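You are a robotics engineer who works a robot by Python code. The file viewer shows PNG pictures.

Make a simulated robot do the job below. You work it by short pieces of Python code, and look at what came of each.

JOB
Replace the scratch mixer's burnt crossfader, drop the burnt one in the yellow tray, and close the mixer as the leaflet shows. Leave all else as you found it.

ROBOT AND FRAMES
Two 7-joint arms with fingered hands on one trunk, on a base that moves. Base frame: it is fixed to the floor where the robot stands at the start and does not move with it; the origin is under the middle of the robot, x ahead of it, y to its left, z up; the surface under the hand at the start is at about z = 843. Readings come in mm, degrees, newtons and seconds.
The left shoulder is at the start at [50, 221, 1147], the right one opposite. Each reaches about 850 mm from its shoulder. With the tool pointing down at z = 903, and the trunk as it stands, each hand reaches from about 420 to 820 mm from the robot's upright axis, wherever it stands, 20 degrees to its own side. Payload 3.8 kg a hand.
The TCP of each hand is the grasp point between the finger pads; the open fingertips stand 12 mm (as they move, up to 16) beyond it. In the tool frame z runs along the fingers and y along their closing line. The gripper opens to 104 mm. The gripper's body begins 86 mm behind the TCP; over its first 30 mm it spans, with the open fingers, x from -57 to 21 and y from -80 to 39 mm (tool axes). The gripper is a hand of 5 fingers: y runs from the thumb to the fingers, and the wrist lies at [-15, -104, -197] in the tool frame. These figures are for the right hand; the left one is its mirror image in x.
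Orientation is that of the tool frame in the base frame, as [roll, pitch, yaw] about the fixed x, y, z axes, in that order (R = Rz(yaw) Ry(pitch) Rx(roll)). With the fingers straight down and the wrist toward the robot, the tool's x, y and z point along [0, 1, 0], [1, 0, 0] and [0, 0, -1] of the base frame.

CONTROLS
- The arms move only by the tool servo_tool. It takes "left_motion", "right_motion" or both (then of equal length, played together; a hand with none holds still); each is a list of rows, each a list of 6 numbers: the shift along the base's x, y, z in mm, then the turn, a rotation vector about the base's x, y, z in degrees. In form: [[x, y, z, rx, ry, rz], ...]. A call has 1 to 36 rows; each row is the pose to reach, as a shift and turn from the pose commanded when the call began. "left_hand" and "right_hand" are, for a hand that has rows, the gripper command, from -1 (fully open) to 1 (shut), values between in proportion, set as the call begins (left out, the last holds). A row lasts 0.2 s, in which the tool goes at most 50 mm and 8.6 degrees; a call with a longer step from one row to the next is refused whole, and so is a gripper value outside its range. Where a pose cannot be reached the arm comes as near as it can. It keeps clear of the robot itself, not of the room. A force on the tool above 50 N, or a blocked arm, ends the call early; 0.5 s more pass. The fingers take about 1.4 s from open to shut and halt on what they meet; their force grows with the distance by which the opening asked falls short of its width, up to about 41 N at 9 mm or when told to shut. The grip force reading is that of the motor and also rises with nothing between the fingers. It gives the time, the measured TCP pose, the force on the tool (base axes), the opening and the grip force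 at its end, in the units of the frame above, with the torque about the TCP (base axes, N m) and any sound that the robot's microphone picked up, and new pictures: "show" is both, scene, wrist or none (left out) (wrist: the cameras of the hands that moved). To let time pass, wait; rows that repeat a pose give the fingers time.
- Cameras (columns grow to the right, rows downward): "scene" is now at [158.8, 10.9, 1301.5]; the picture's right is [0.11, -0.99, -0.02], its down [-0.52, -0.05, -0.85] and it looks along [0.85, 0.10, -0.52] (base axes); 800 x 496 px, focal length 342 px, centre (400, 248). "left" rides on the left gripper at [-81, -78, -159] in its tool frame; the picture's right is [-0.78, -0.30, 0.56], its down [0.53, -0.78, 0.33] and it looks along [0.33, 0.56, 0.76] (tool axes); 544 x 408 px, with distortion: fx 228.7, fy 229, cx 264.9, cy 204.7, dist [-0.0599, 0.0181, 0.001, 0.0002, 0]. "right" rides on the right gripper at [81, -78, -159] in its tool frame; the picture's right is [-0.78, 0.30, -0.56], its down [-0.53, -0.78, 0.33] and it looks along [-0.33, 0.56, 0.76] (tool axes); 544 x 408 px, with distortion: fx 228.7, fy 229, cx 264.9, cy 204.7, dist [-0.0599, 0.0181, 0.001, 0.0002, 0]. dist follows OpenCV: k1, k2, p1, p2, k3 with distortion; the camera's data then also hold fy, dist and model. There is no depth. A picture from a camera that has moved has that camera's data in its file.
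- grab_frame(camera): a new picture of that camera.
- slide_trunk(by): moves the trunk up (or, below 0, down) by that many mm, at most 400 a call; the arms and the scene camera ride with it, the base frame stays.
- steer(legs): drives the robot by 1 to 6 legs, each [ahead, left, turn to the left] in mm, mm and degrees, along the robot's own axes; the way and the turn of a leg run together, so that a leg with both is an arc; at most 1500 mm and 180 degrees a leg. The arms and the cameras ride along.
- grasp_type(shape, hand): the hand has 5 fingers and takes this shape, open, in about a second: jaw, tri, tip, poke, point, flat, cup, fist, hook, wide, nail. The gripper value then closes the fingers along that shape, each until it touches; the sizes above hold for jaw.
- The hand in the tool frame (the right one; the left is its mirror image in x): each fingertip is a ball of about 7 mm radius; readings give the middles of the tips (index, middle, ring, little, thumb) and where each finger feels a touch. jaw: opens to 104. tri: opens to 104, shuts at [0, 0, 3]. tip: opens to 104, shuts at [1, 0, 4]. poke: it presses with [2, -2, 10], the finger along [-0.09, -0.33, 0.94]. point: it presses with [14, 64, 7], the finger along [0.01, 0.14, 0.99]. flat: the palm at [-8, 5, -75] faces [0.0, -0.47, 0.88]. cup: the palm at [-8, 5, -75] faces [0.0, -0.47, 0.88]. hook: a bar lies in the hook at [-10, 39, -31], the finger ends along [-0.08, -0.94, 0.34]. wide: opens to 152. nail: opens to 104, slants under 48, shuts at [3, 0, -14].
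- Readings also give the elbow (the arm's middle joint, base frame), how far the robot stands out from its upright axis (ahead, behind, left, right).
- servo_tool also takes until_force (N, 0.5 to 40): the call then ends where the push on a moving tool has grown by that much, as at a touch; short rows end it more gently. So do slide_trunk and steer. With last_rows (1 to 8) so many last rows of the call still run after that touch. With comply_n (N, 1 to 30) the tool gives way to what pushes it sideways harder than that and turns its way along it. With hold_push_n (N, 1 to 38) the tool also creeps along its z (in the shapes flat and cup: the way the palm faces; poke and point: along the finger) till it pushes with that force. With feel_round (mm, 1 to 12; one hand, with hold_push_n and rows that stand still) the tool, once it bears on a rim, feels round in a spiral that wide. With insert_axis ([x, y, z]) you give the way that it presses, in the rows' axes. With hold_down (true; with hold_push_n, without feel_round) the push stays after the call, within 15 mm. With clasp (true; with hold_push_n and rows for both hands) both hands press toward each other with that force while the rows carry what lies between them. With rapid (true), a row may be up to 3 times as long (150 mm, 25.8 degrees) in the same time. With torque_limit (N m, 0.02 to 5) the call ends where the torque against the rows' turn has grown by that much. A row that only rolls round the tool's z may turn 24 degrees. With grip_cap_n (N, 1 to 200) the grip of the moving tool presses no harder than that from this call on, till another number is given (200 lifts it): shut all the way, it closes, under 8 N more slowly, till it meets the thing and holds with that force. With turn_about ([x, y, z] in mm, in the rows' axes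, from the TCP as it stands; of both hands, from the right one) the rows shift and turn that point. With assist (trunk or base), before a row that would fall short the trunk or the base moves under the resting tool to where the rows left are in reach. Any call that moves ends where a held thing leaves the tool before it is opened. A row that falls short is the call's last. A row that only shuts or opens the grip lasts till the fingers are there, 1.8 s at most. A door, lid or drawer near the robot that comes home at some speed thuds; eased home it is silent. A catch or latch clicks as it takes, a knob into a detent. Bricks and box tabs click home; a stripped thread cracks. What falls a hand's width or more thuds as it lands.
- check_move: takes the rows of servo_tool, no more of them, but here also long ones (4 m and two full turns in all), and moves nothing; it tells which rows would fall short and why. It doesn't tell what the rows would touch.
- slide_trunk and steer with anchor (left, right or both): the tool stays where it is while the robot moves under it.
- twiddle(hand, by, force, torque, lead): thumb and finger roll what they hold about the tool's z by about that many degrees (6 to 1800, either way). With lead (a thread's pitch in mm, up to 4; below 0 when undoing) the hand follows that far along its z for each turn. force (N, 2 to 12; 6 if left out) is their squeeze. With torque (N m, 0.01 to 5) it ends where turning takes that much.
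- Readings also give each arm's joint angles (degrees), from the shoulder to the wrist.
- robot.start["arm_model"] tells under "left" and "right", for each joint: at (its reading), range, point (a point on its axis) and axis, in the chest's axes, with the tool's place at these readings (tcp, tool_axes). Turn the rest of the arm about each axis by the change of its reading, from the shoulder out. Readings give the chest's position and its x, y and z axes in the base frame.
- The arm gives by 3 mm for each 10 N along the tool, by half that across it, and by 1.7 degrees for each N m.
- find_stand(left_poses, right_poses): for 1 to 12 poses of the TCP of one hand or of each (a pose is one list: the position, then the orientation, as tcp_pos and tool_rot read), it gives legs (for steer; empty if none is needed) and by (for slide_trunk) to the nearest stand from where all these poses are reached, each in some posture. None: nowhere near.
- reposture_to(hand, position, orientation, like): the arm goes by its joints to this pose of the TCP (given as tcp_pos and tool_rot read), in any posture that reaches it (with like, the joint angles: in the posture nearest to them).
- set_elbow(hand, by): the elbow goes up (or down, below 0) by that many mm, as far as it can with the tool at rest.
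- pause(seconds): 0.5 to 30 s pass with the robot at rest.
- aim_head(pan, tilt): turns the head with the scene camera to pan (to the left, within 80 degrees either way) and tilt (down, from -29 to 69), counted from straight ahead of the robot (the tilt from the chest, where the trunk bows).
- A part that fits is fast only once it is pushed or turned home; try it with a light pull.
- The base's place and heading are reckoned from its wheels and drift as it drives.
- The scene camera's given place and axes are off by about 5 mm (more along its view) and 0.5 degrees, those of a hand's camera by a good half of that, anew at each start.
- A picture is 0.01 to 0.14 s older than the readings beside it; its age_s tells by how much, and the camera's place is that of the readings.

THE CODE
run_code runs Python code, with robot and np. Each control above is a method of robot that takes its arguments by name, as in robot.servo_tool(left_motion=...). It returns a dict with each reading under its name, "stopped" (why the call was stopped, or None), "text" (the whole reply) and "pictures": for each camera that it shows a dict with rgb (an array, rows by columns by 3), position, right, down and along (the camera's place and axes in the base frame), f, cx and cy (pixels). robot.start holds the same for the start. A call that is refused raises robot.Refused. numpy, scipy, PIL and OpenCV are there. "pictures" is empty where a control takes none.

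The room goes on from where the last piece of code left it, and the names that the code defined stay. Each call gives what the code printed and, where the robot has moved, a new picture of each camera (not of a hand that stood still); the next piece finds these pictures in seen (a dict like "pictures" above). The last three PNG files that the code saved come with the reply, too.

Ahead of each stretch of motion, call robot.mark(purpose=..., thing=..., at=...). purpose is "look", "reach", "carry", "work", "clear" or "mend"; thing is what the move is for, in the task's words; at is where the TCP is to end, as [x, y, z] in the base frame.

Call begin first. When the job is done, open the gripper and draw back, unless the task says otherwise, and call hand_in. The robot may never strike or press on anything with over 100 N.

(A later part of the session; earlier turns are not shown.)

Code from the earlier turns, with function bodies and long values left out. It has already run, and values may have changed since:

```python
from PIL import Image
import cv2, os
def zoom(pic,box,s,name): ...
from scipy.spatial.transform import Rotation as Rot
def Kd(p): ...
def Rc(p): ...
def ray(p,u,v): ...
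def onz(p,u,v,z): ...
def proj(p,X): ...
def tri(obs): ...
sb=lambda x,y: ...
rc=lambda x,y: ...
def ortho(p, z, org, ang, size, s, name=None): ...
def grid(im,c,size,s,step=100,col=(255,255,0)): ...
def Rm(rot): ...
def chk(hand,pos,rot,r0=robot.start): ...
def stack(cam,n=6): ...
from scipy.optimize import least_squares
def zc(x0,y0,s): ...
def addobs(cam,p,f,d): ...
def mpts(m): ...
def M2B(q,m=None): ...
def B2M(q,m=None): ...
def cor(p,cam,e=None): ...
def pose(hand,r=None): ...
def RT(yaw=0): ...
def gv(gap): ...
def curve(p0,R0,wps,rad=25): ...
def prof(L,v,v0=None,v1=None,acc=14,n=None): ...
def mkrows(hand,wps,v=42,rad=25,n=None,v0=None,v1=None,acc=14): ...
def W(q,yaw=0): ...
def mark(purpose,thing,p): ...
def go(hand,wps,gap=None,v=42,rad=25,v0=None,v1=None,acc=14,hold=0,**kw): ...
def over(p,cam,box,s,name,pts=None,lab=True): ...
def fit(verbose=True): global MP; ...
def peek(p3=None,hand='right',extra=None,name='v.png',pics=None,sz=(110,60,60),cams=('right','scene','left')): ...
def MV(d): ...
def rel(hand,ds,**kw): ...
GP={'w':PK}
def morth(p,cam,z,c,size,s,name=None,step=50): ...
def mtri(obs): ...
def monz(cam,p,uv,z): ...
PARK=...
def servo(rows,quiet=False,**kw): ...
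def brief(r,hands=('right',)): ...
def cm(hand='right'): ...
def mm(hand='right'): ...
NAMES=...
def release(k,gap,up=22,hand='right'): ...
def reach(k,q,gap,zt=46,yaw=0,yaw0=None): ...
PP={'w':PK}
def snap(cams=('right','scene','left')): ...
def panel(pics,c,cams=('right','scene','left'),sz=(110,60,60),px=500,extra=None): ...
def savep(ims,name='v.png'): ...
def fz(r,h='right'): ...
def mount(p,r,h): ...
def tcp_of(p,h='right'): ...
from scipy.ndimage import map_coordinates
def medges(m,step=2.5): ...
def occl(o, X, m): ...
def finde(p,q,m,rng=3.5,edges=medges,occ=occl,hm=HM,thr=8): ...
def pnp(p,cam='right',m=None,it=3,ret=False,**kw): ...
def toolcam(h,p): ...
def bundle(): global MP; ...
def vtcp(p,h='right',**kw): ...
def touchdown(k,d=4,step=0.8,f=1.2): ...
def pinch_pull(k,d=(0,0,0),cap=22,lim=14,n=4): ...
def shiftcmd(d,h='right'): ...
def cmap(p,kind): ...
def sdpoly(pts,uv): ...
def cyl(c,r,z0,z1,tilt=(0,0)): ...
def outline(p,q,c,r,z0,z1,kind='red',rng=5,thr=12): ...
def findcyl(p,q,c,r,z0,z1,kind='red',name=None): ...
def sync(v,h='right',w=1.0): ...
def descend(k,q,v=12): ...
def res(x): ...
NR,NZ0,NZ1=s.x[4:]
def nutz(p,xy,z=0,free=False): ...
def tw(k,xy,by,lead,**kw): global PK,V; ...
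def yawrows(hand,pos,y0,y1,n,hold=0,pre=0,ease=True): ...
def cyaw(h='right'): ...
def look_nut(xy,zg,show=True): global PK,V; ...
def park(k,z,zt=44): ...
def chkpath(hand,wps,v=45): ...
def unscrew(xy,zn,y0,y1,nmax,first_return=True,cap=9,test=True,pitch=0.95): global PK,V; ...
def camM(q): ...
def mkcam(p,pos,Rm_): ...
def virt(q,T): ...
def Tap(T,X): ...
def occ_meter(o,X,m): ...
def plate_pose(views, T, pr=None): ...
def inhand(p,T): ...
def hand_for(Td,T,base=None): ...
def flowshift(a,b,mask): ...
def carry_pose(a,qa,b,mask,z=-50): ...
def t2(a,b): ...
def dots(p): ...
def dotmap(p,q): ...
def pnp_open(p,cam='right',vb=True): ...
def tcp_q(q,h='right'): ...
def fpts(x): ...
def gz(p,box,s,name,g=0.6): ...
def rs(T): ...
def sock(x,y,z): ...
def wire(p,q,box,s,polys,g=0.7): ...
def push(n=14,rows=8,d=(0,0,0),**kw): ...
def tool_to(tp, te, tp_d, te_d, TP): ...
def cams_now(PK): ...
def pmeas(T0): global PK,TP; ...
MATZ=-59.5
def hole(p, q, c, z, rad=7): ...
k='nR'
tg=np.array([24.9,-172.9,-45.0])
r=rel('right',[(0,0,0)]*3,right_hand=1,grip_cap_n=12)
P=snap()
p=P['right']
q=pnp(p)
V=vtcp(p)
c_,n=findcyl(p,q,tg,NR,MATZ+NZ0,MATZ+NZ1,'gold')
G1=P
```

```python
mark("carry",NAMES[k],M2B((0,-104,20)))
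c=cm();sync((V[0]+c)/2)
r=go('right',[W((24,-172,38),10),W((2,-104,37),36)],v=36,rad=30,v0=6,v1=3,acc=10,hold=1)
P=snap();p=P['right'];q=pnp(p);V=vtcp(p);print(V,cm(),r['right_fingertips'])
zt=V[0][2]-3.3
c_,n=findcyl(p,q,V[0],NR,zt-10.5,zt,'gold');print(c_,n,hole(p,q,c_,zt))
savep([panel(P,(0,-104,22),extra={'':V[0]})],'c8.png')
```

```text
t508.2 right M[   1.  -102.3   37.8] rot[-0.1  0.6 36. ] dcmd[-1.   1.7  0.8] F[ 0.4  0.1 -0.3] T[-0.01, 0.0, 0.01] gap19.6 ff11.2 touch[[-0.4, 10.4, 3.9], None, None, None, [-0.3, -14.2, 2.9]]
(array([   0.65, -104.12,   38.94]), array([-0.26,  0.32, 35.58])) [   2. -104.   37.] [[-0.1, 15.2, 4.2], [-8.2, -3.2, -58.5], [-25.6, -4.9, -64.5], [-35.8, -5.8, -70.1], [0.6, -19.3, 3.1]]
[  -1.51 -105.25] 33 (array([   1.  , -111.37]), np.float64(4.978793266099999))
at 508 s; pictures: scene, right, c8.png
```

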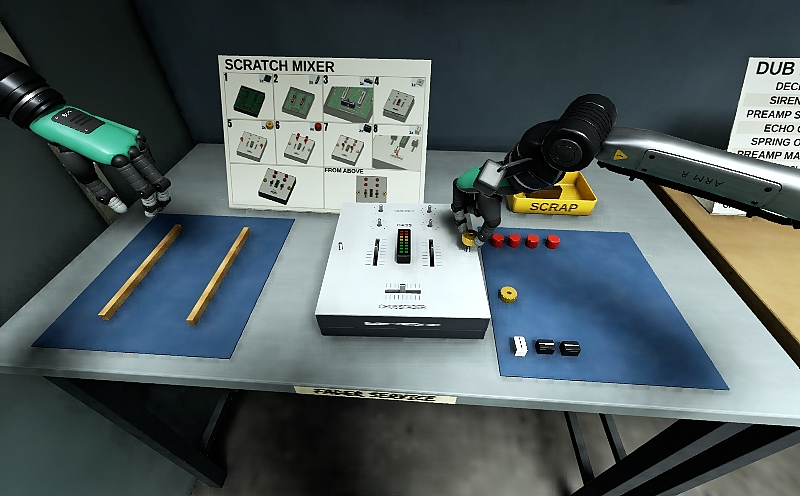

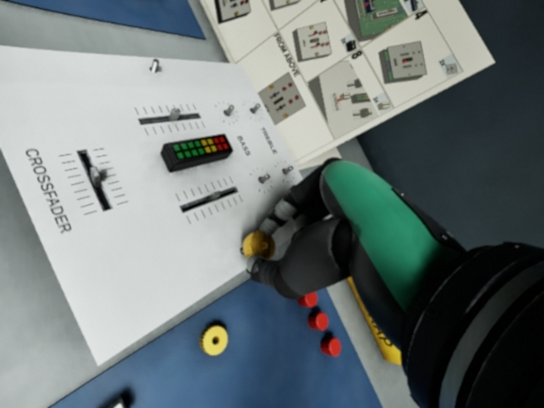

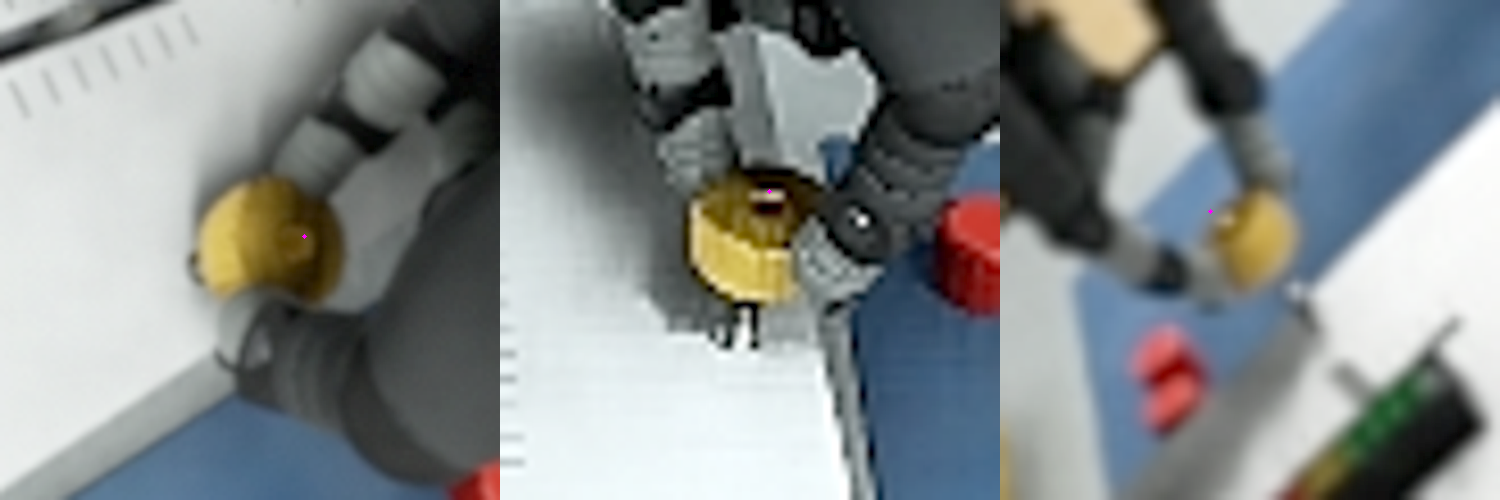

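```python
box=(235,218,290,273)
def gzi(p,box,s,g=0.6):
    im=np.array(Image.fromarray(p['rgb']).crop(box).resize((int((box[2]-box[0])*s),int((box[3]-box[1])*s)),Image.BICUBIC));return (255*(im/255.)**g).astype('u1')
savep([np.hstack([gzi(PP['nR']['right'],box,9),gzi(G1['right'],box,9),gzi(P['right'],box,9)])],'c9.png')
uv=proj(cor(P['left'],'left'),M2B((0,-104,30)))[0].astype(int)
savep([np.hstack([gzi(P['scene'],(450,220,490,260),18,0.8),gzi(P['left'],(uv[0]-20,uv[1]-20,uv[0]+20,uv[1]+20),18,0.9)])],'c10.png')
```

```text
at 508 s; pictures: c9.png, c10.png
```

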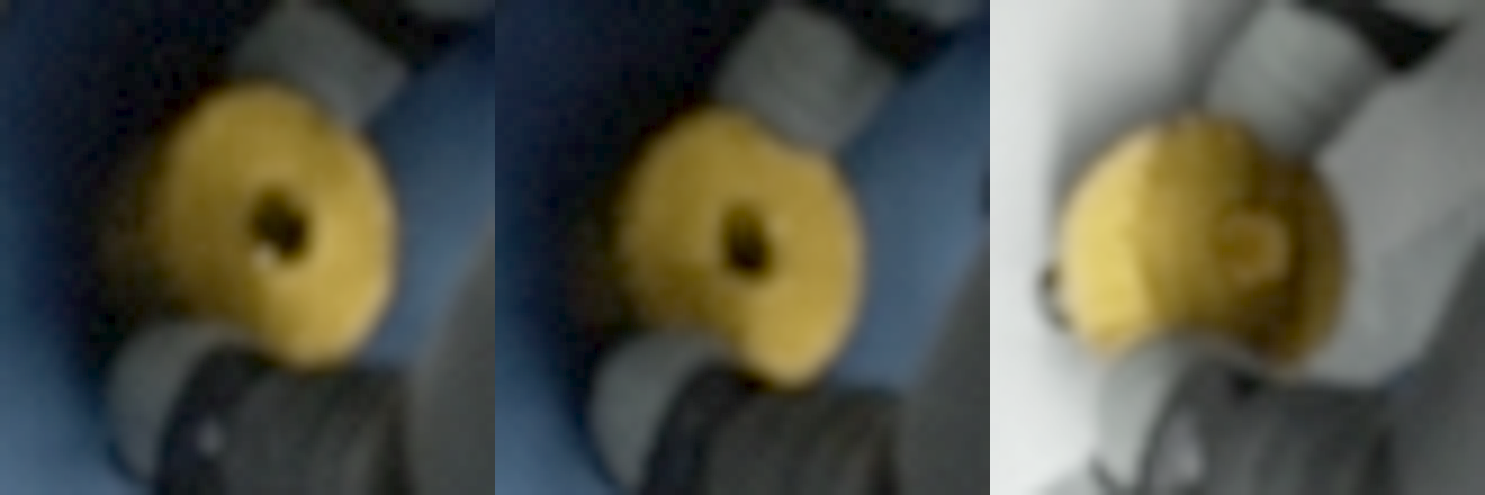

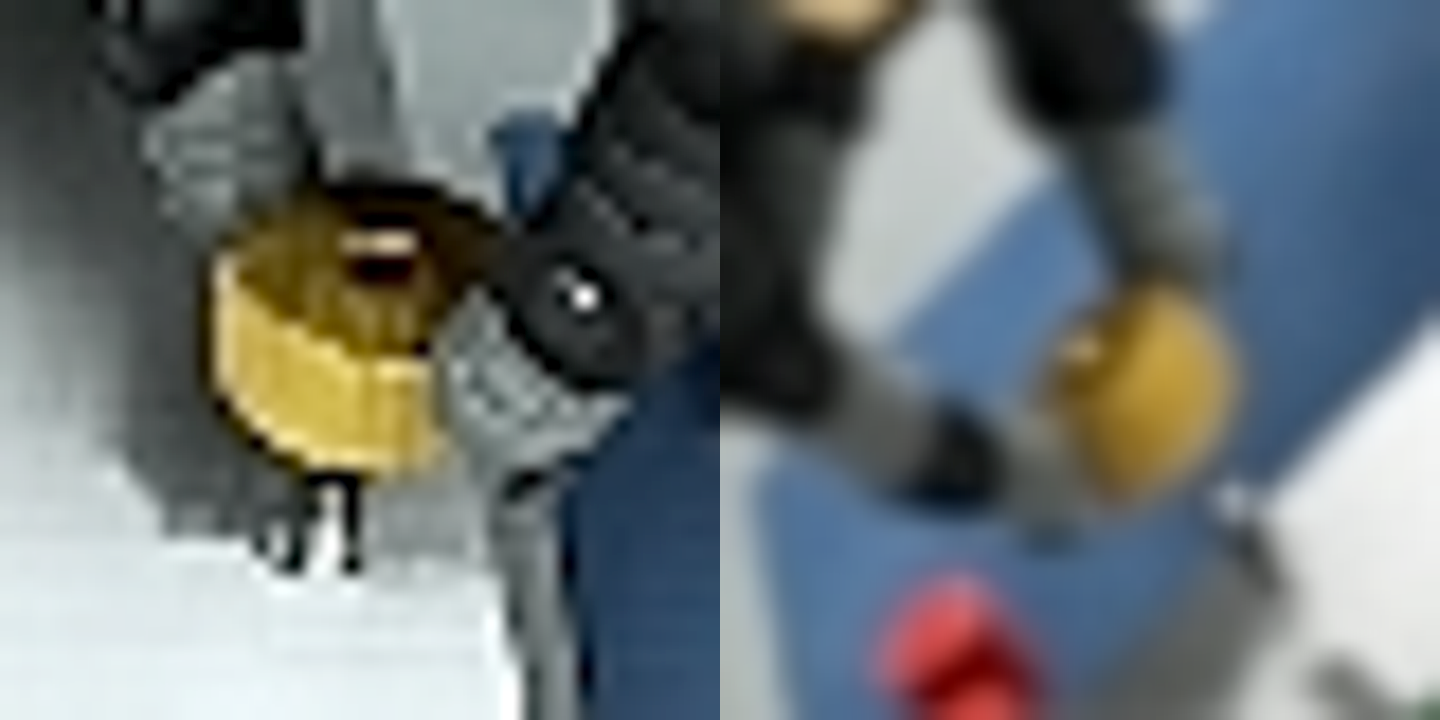

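```python
ims=[]
for pp in (G1['right'],):
    qq=pnp(pp)
    for c0,z1 in (((0,-104),13.5),((63,-45),12),((105,-45),12),((-5,-45),14)):
        uv=proj(qq,M2B((c0[0],c0[1],6)))[0].astype(int);bx=(uv[0]-18,uv[1]-18,uv[0]+18,uv[1]+18)
        C=cyl(c0,3,0,z1);ims.append(wire(pp,qq,bx,11,[C[:40],C[40:]]))
ims2=[];pp=P['right'];qq=pnp(pp)
for c0,z1 in (((0,104),13.5),((63,-45),12),((63,45),12),((105,45),12)):
    uv=proj(qq,M2B((c0[0],c0[1],6)))[0].astype(int);bx=(uv[0]-18,uv[1]-18,uv[0]+18,uv[1]+18)
    C=cyl(c0,3,0,z1);ims2.append(wire(pp,qq,bx,11,[C[:40],C[40:]]))
savep([np.hstack(ims),np.hstack(ims2)],'c11.png')
```

```text
at 508 s; pictures: c11.png
```

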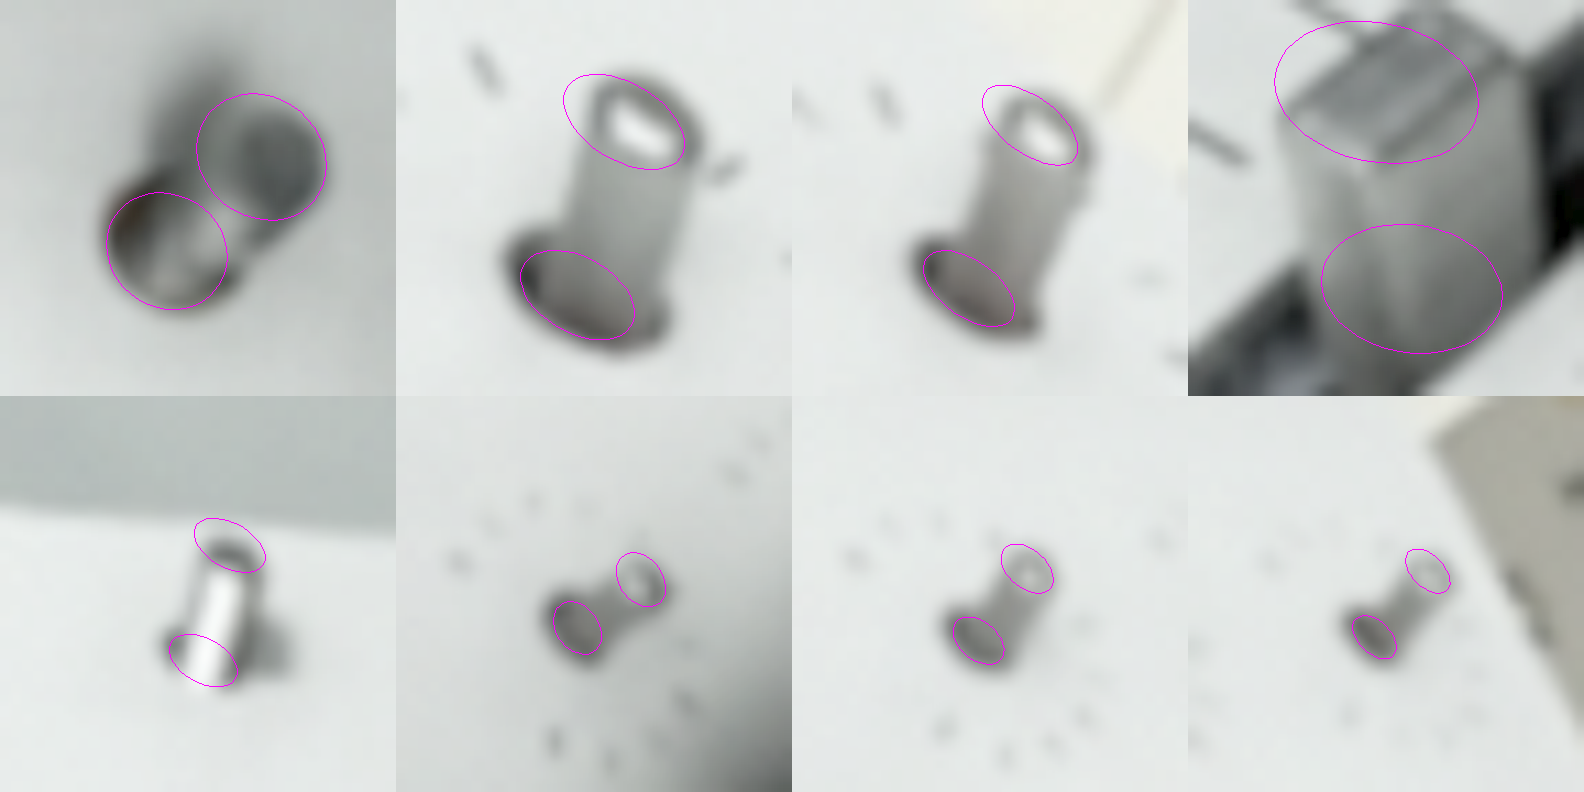

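```python
sync(V[0]);c=cm();d=np.array([2.0,-103.15])-c[:2]
mark("carry",NAMES[k],M2B((2,-103.2,20)))
zs=[36.5,34,32,30.5,29,27.5,26,24,22,20.5,19,17.5]
rows=[(d[0]*min(1,(i+1)/2),d[1]*min(1,(i+1)/2),z-c[2]) for i,z in enumerate(zs)]
r=rel('right',rows,until_force=3)
P=snap();p=P['right'];q=pnp(p);V=vtcp(p);print(V,cm(),r['right_fingertips'])
zt=V[0][2]-3.3
c_,n=findcyl(p,q,V[0],NR,zt-10.5,zt,'gold');print(c_,n,nutz(p,np.array([0,-104.]),zt-12.7))
savep([panel(P,(0,-104,15),extra={'':V[0]})],'c12.png')
```

```text
t510.2 right M[   3.3 -102.1   28.1] rot[-0.1  0.7 35.9] dcmd[1.3 1.  0. ] F[-0.8 -0.4 -0.2] T[-0.01, 0.01, -0.01] gap19.6 ff12.3 touch[[-0.1, 11.3, 3.5], None, None, None, [0.8, -14.9, 2.7]]
   | stopped in row 8 (right hand): the force on the tool changed by as much as was asked; the commanded pose now lies on the row's line, as far along as the tool got
(array([   2.62, -103.35,   29.02]), array([-0.25,  0.37, 35.52])) [   2.   -103.15   28.06] [[-0.1, 15.2, 4.2], [-8.2, -3.2, -58.5], [-25.6, -4.9, -64.5], [-35.8, -5.8, -70.1], [0.6, -19.3, 3.1]]
[   0.48 -104.5 ] 38 (array([  -0.  , -104.04,   14.09]), 36)
at 510 s; pictures: scene, right, c12.png
```

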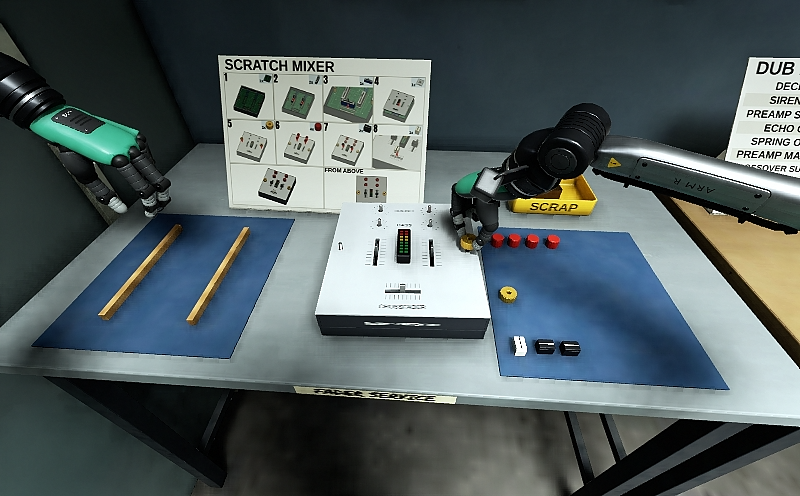

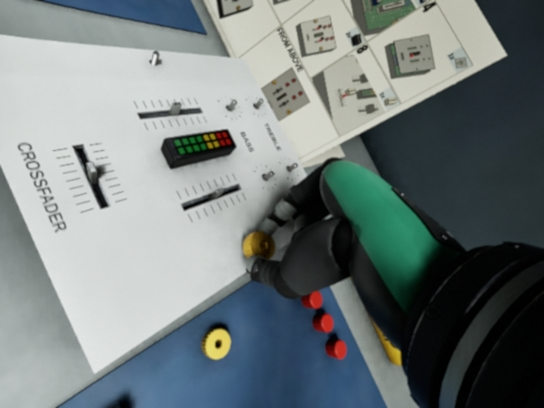

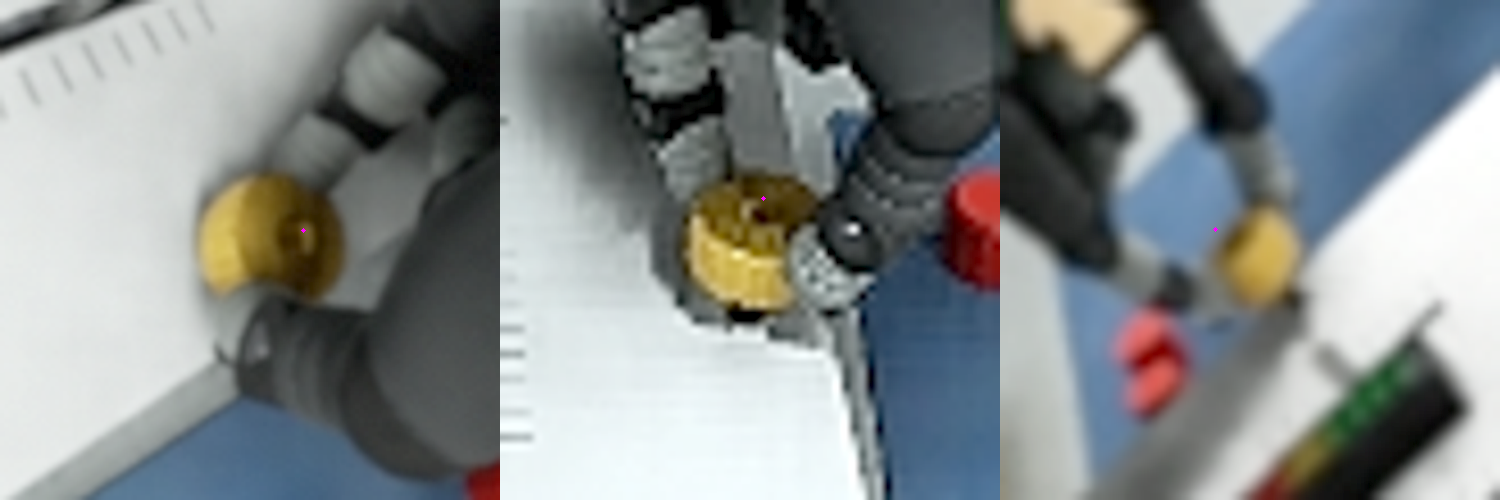

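```python
qs=pnp(P['scene'],'scene')
def fitcyl(views,x0,r,h,kind='gold',tilt=True,rngs=(4,2.5)):
    x=np.array(list(x0)+[0,0],float)  # x,y,ztop,tilts
    for rng in rngs:
        os_=[outline(p_,q_,x[:2],r,x[2]-h,x[2],kind,rng) for p_,q_ in views]
        def rs(x):
            out=[]
            for o,(p_,q_) in zip(os_,views):
                d=sdpoly(o,proj(q_,M2B(cyl(x[:2],r,x[2]-h,x[2],x[3:5]))));out.append(np.sign(d)*np.sqrt(np.log1p((d/0.4)**2)))
            return np.r_[np.concatenate(out),x[3:5]/(8 if tilt else .01)]
        s=least_squares(rs,x);x=s.x
    return x,int((abs(s.fun)<0.9).sum())
for t in (False,True):
    x,n=fitcyl([(p,q),(P['scene'],qs)],(0.3,-104.4,26),NR,10.5,tilt=t);print(x,n)
C=cyl(x[:2],NR,x[2]-10.5,x[2],x[3:]);S=cyl((0.2,-104.4),3,0,13.5)
savep([np.hstack([wire(p,q,(238,222,282,266),16,[C[:40],C[40:],S[:40],S[40:]]),wire(P['scene'],qs,(456,231,478,253),32,[C[:40],C[40:],S[:40],S[40:]])])],'c13.png')
```

```text
[   0.61 -104.35   25.64   -0.     -0.  ] 69
[   0.42 -104.19   25.36   -1.37   -3.77] 71
at 510 s; pictures: c13.png
```

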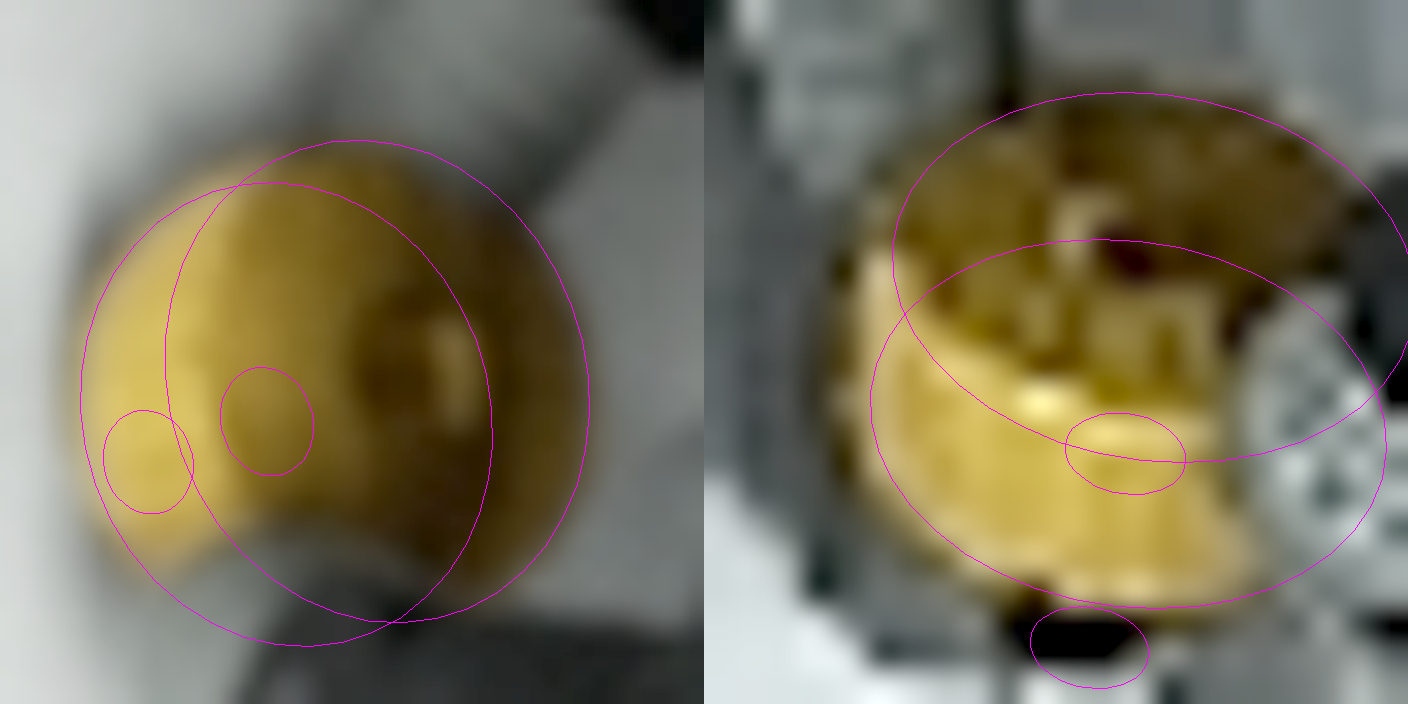

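```python
ims=[]
for hh,rr in ((14,12.6),):
    x,n=fitcyl([(p,q),(P['scene'],qs)],(0.3,-104.4,27.5),rr,hh,tilt=False);print(x,n)
    x2,n=fitcyl([(p,q),(P['scene'],qs)],(0.3,-104.4,27.5),rr,hh,tilt=True);print(x2,n)
    C=cyl(x[:2],rr,x[2]-hh,x[2],x[3:]);H=cyl(x[:2],3.3,x[2]-hh,x[2],x[3:])
    ims.append(np.hstack([wire(p,q,(238,222,282,266),16,[C[:40],C[40:],S[40:],H[40:],H[:40]]),wire(P['scene'],qs,(456,231,478,253),32,[C[:40],C[40:],S[:40],H[40:]])]))
    x,n=fitcyl([(p,q),(P['scene'],qs),(G1['right'],pnp(G1['right']))],(-47,-172,MATZ+hh),rr,hh,tilt=False);print(x,n)
    C=cyl(x[:2],rr,x[2]-hh,x[2],x[3:]);H=cyl(x[:2],3.3,x[2]-hh,x[2],x[3:])
    ims.append(np.hstack([wire(p,q,(195,321,239,365),16,[C[:40],C[40:],H[40:]]),wire(P['scene'],qs,(498,284,520,306),32,[C[:40],C[40:],H[40:]])]))
savep(ims,'c14.png')
```

```text
[   3.01 -104.52   24.36    0.      0.  ] 44
[   2.91 -104.69   25.94    2.86    8.33] 57
[ -47.33 -171.68  -45.22   -0.      0.  ] 102
at 510 s; pictures: c14.png
```

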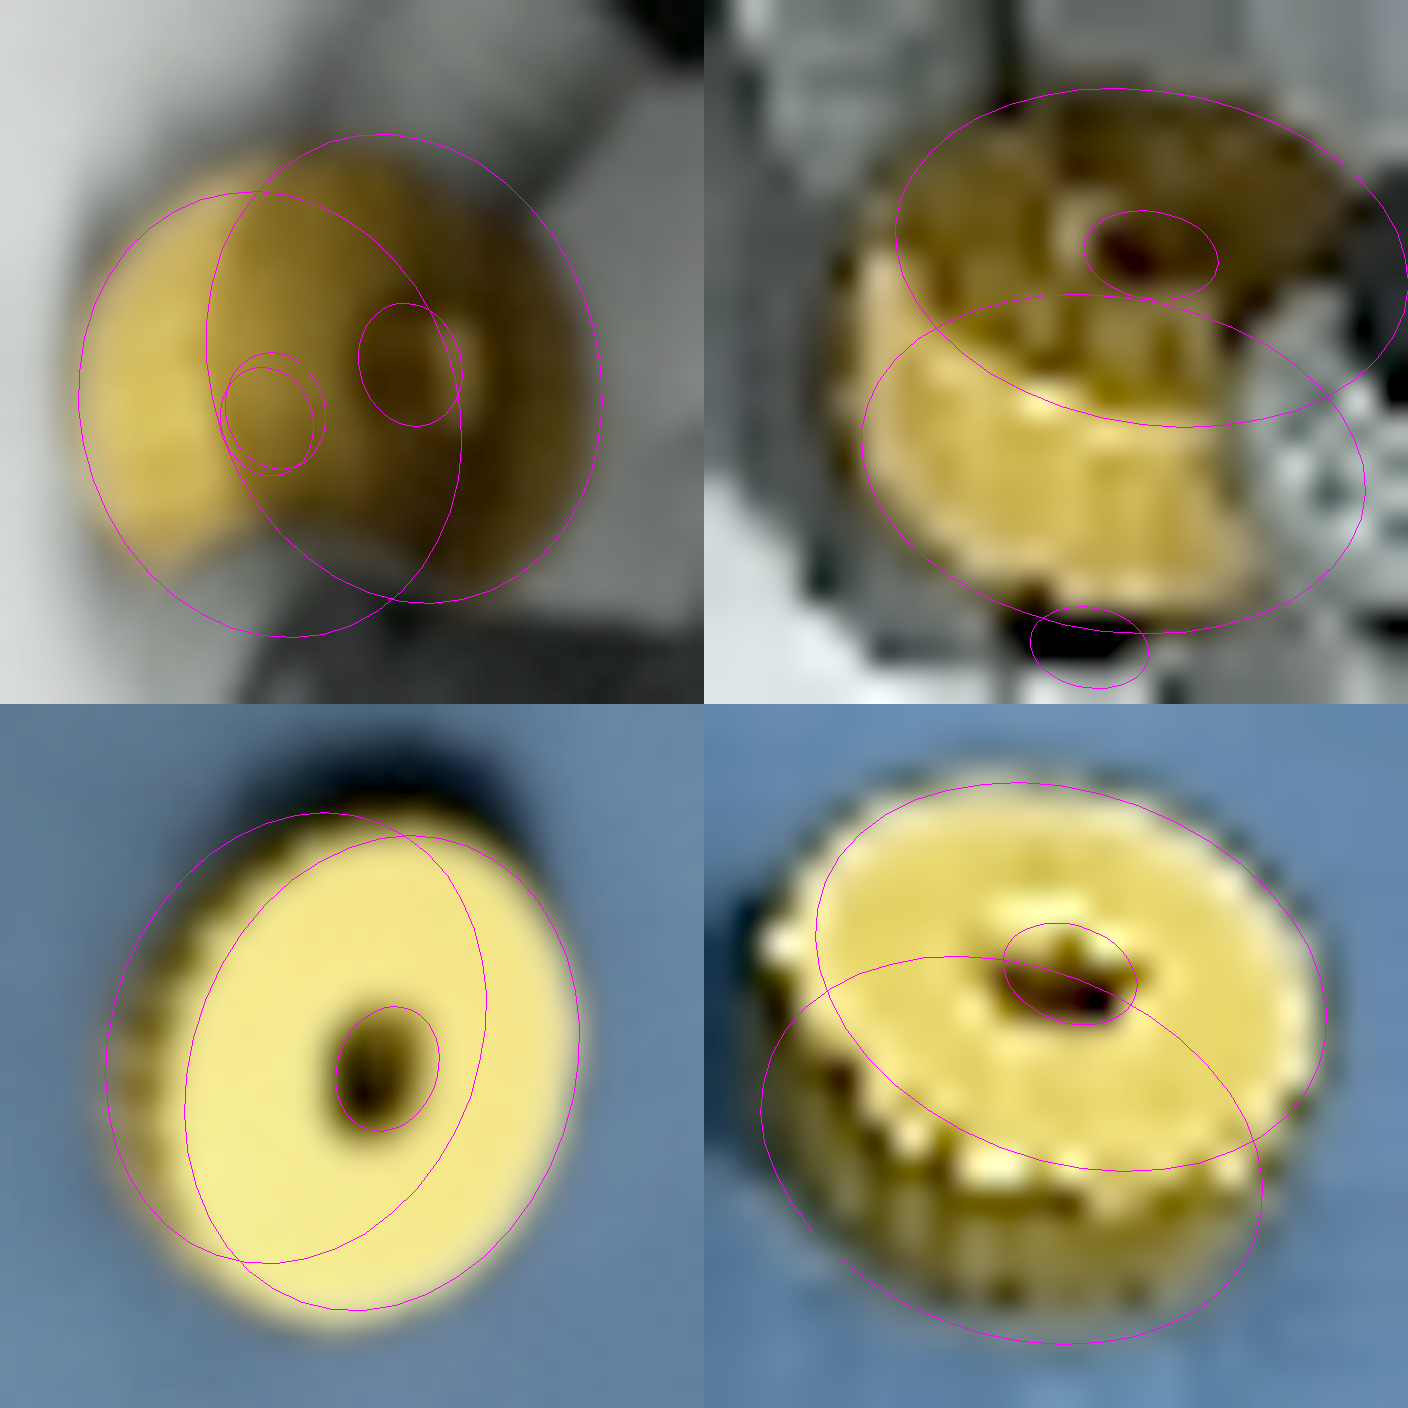

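```python
def ring(c,r,tilt,dz=0):
    t=np.linspace(0,2*np.pi,40,endpoint=False);return Rot.from_rotvec([tilt[0],tilt[1],0],degrees=True).apply(np.c_[r*np.cos(t),r*np.sin(t),np.full(40,dz)])+c
def edgepts(p,cen,r0,r1,angs,ch=0,sign=-1):
    g=p['rgb'][...,ch].astype(float);out=[]
    for a in np.radians(angs):
        d=np.array([np.cos(a),np.sin(a)]);s=np.arange(r0-1,r1+1,0.25);pr=map_coordinates(g,[cen[1]+d[1]*s,cen[0]+d[0]*s],order=1);dd=sign*(pr[4:]-pr[:-4]);j=4+np.argmax(dd[4:-4])
        w=np.clip(dd[j-4:j+5]-0.5*dd[j],0,None);out.append(cen+d*(w@s[2:-2][j-4:j+5])/w.sum())
    return np.array(out)
ims=[]
for nm,pp,cen,angs,z in (('G1',G1['right'],(262.5,244.5),list(range(-30,80,8))+list(range(160,265,8)),-47),('PP',PP['nR']['right'],(265,242.5),list(range(-30,80,8))+list(range(160,265,8)),-47),('flatL',G1['right'],(230,332),range(0,360,10),-47)):
    qq=pnp(pp);o=edgepts(pp,np.array(cen),9,19 if nm!='flatL' else 26,angs);c0=monz(qq,np.array(cen),z) if False else None
    def rs(x): return sdpoly(o,proj(qq,M2B(ring(np.r_[x[:2],z],x[4],x[2:4]))))
    s=least_squares(rs,[24 if nm!='flatL' else -47,-172,0,0,13],loss='soft_l1',f_scale=0.3);print(nm,s.x,np.abs(s.fun).mean())
    bx=(int(cen[0])-24,int(cen[1])-24,int(cen[0])+24,int(cen[1])+24);im=wire(pp,qq,bx,10,[ring(np.r_[s.x[:2],z],s.x[4],s.x[2:4]),ring(np.r_[s.x[:2],z],3,s.x[2:4])])
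    for u in o: cv2.circle(im,tuple(((u+.5-bx[:2])*10).round().astype(int).tolist()),2,(0,255,0),-1)
    ims.append(im)
savep([np.hstack(ims)],'c15.png')
```

```text
G1 [  22.44 -172.93   -1.36   -1.48   12.98] 0.19156249682034904
PP [  27.43 -173.16    0.38   -0.06   13.12] 0.2301178869167855
flatL [ -47.24 -172.01   -1.3    -0.23   13.05] 0.12563490091944685
at 510 s; pictures: c15.png
```

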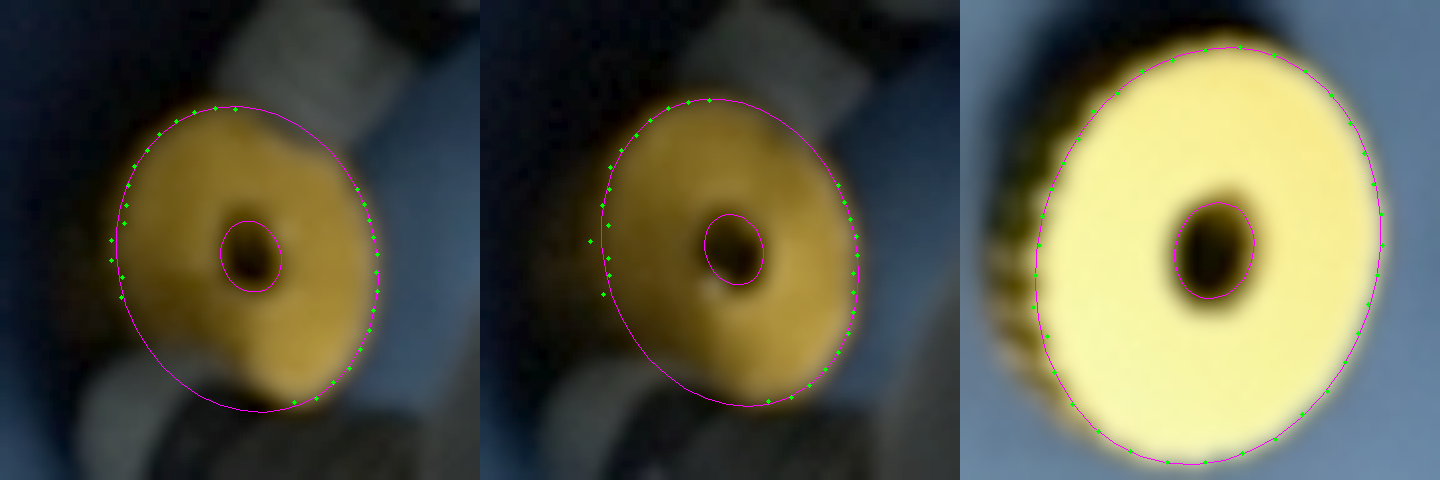

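```python
def fitnut(views,x0,r=13,h=10.8,it=4,name=None):
    x=np.array(x0,float);t=np.linspace(0,2*np.pi,48,endpoint=False)
    def pts(x):
        R=Rot.from_rotvec([x[3],x[4],0],degrees=True);u=np.c_[np.cos(t),np.sin(t),0*t]
        return R.apply(r*u)+x[:3],R.apply(r*u+[0,0,-h])+x[:3],R.apply(u)
    for k_ in range(it):
        obs=[]
        for vi,(p_,q_) in enumerate(views):
            T,B,N=pts(x);cam=B2M(q_['position']);near=((cam-T)*N).sum(1)/np.linalg.norm(cam-T,axis=1)
            gold=cmap(p_,'gold');lum=p_['rgb'][...,:2].astype(float).mean(2)
            for ringi,X in enumerate((T,B)):
                uv=proj(q_,M2B(X));tg_=np.roll(uv,-1,0)-np.roll(uv,1,0);n=np.c_[tg_[:,1],-tg_[:,0]];n/=np.linalg.norm(n,axis=1)[:,None]
                if ((uv-uv.mean(0))*n).sum()<0:n=-n
                for i in range(48):
                    if ringi==1 and near[i]<0.05: continue
                    inner=ringi==0 and near[i]>0.1
                    if ringi==0 and not inner and near[i]>-0.05: continue
                    rg=(2.5,2,1.5,1.5)[min(k_,3)];s=np.arange(-rg-1,rg+1.01,0.25);co=[uv[i,1]+n[i,1]*s,uv[i,0]+n[i,0]*s]
                    gp=map_coordinates(gold,co,order=1)
                    if inner:
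                        pr=map_coordinates(lum,co,order=1);dd=np.abs(pr[4:]-pr[:-4])
                        if gp.min()<20: continue
                    else:
                        dd=-(gp[4:]-gp[:-4])
                    j=2+np.argmax(dd[2:-2])
                    if dd[j]<10 or j<=2 or j>=len(dd)-3: continue
                    lo=max(0,j-4);w=np.clip(dd[lo:j+5]-0.5*dd[j],0,None);obs.append((vi,ringi,i,*(uv[i]+n[i]*(w@s[2:-2][lo:j+5])/w.sum()),*n[i]))
        O=np.array(obs)
        def rs(x):
            T,B,N=pts(x);out=[]
            for vi,(p_,q_) in enumerate(views):
                o=O[O[:,0]==vi];X=np.where(o[:,1:2]==0,T[o[:,2].astype(int)],B[o[:,2].astype(int)]);out.append(((proj(q_,M2B(X))-o[:,3:5])*o[:,5:7]).sum(1))
            return np.concatenate(out)
        s_=least_squares(rs,x,loss='cauchy',f_scale=0.3);x=s_.x
    T,B,N=pts(x)
    if name:
        ims=[]
        for vi,(p_,q_) in enumerate(views):
            uv=proj(q_,M2B((T.mean(0)+B.mean(0))/2))[0].round().astype(int);hw=22 if p_['rgb'].shape[1]<600 else 11;bx=(uv[0]-hw,uv[1]-hw,uv[0]+hw,uv[1]+hw);sc=352/hw
            im=wire(p_,q_,bx,sc,[T,B])
            for u in O[O[:,0]==vi][:,3:5]: cv2.circle(im,tuple(((u+.5-bx[:2])*sc).round().astype(int).tolist()),3,(0,255,0),-1)
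            ims.append(im)
        savep([np.hstack(ims)],name)
    return x,B.mean(0),int((abs(s_.fun)<0.4).sum())
print(fitnut([(p,q),(P['scene'],qs)],(1.5,-104.4,26,0,8),name='c16.png'))
print(fitnut([(p,q),(P['scene'],qs)],(-47.2,-172,-47,0,0),name='c17.png'))
```

```text
(array([   2.19, -105.15,   24.04,    2.38,    6.3 ]), array([   1.  , -104.7 ,   13.32]), 56)
(array([ -47.72, -171.28,  -45.81,   -1.58,   -0.26]), array([ -47.67, -171.57,  -56.61]), 84)
at 510 s; pictures: c16.png, c17.png
```

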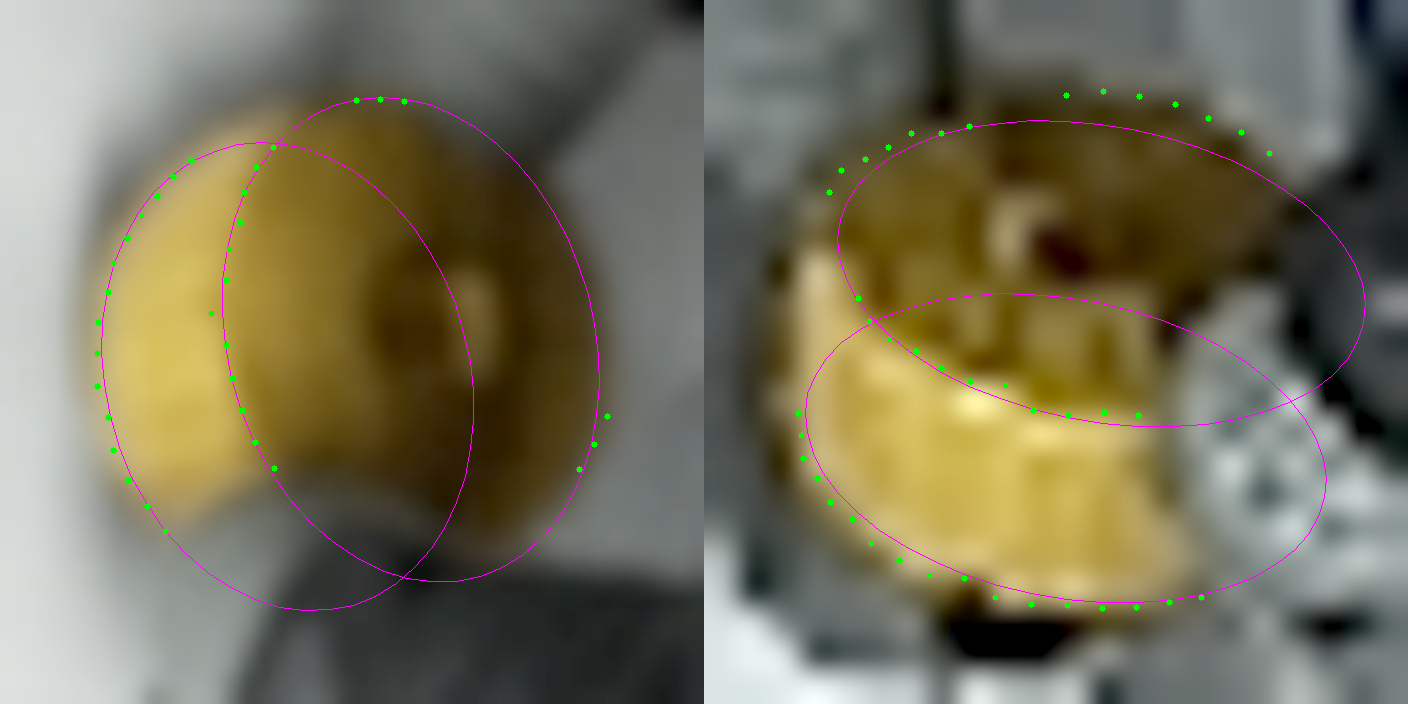

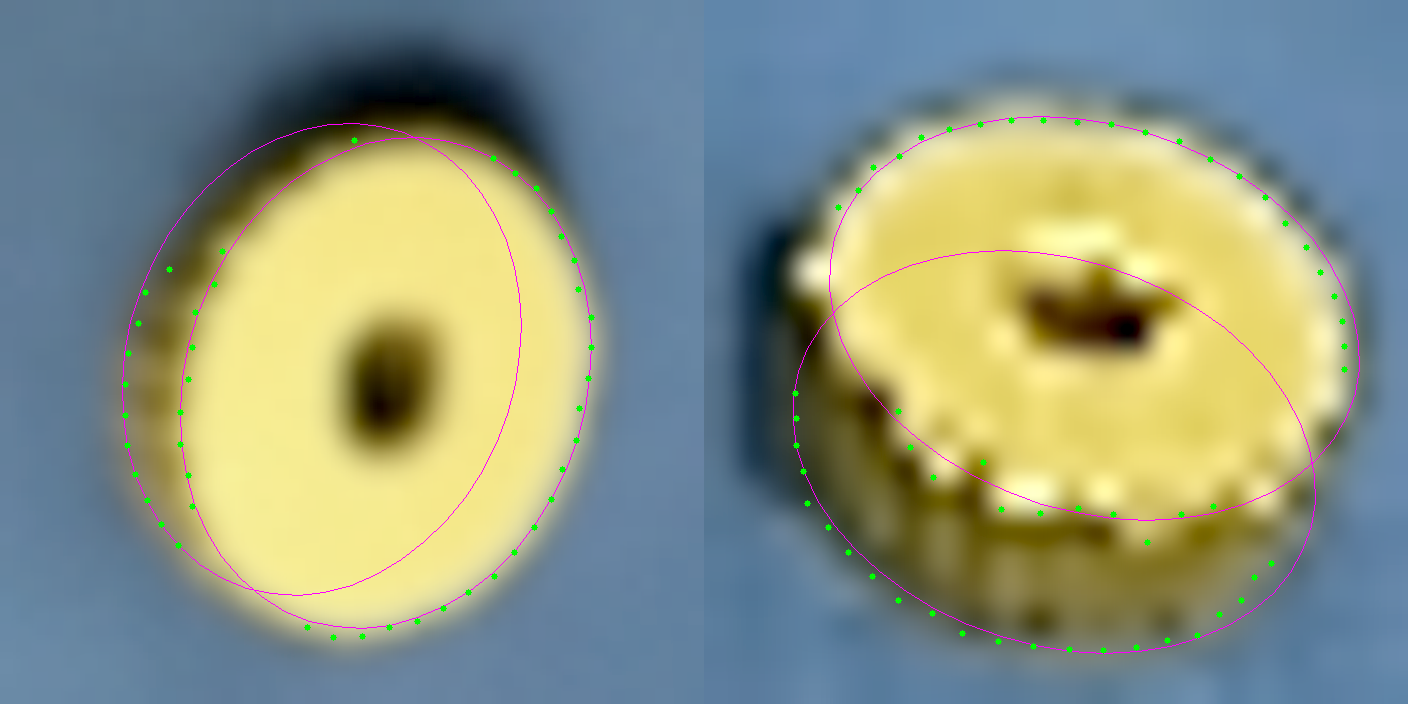

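```python
ql=pnp(P['left'],'left')
for hh in (11.5,12,12.5):
    print(hh,fitnut([(p,q),(P['scene'],qs)],(1.5,-104.4,25,0,5),h=hh))
    print('  free',fitnut([(p,q),(P['scene'],qs),(G1['right'],pnp(G1['right']))],(-47.2,-172,-47,0,0),h=hh))
x,b,n=fitnut([(p,q),(P['scene'],qs),(P['left'],ql)],(1.5,-104.4,25,0,5),h=12);print(x,b,n)
uv=proj(ql,M2B((0,-104,15)))[0].round().astype(int)
savep([wire(P['left'],ql,(uv[0]-16,uv[1]-16,uv[0]+16,uv[1]+16),24,[ring(x[:3],13,x[3:]),ring(x[:3],13,x[3:],-12),S[:40],S[40:]],g=1)],'c18.png')
```

```text
11.5 (array([   2.05, -105.03,   24.77,    1.2 ,    5.01]), array([   1.04, -104.79,   13.32]), 63)
  free (array([ -47.33, -171.75,  -46.51,   -1.5 ,   -0.89]), array([ -47.15, -172.05,  -58.01]), 109)
12 (array([   2.05, -104.97,   25.15,    0.53,    3.92]), array([   1.23, -104.86,   13.18]), 66)
  free (array([ -47.34, -171.75,  -46.48,   -1.74,   -1.29]), array([ -47.07, -172.11,  -58.47]), 99)
12.5 (array([   2.22, -105.  ,   25.18,    0.19,    3.14]), array([   1.54, -104.96,   12.7 ]), 66)
  free (array([ -47.34, -171.83,  -46.62,   -1.79,   -1.84]), array([ -46.94, -172.22,  -59.11]), 93)
[   2.72 -105.25   24.06    3.45    3.3 ] [   2.03 -104.53   12.11] 80
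at 510 s; pictures: c18.png
```

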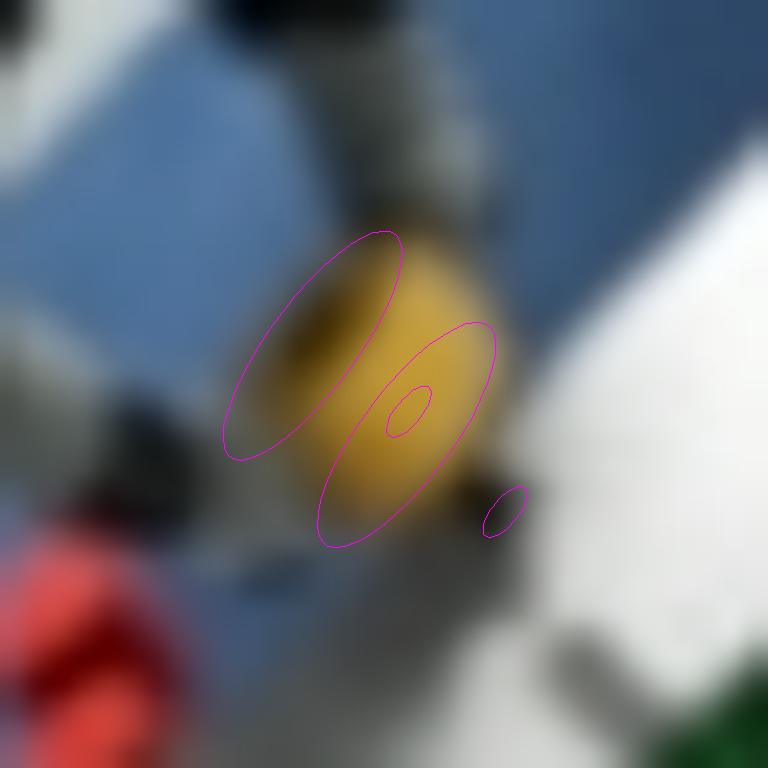

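```python
rows=[(-1.1,0.4,0.2),(-1.2,0.4,-0.5),(-1.2,0.4,-1.5),(-1.2,0.4,-3),(-1.2,0.4,-5),(-1.2,0.4,-7),(-1.2,0.4,-9),(-1.2,0.4,-11)]
r=rel('right',rows,until_force=4)
def nutlook(name,xy=(0.2,-104.4),dz=3.9):
    global P,p,q,qs,V
    P=snap();p=P['right'];q=pnp(p);qs=pnp(P['scene'],'scene');V=vtcp(p);print('vis',V,'cmd',cm())
    out=fitnut([(p,q),(P['scene'],qs)],(xy[0]+0.5,xy[1],V[0][2]-dz,0,2),h=12,name=name);print(out);return out
nutlook('c19.png')
```

```text
t512.6 right M[   2.6 -101.5   19.2] rot[-0.1  0.6 35.9] dcmd[1.8 1.2 0. ] F[-0.7 -3.1  1.5] T[-0.02, -0.01, -0.01] gap19.6 ff11.7 touch[[0.7, 11.0, 4.1], None, None, None, [1.0, -13.3, 3.2]]
   | stopped in row 8 (right hand): the force on the tool changed by as much as was asked; the commanded pose now lies on the row's line, as far along as the tool got
vis (array([   1.13, -103.58,   20.65]), array([-0.29,  0.26, 35.43])) cmd [   0.8  -102.75   19.16]
(array([   0.22, -104.83,   17.35,   -2.75,    5.25]), array([  -0.88, -105.4 ,    5.41]), 51)
at 513 s; pictures: scene, right, c19.png
```

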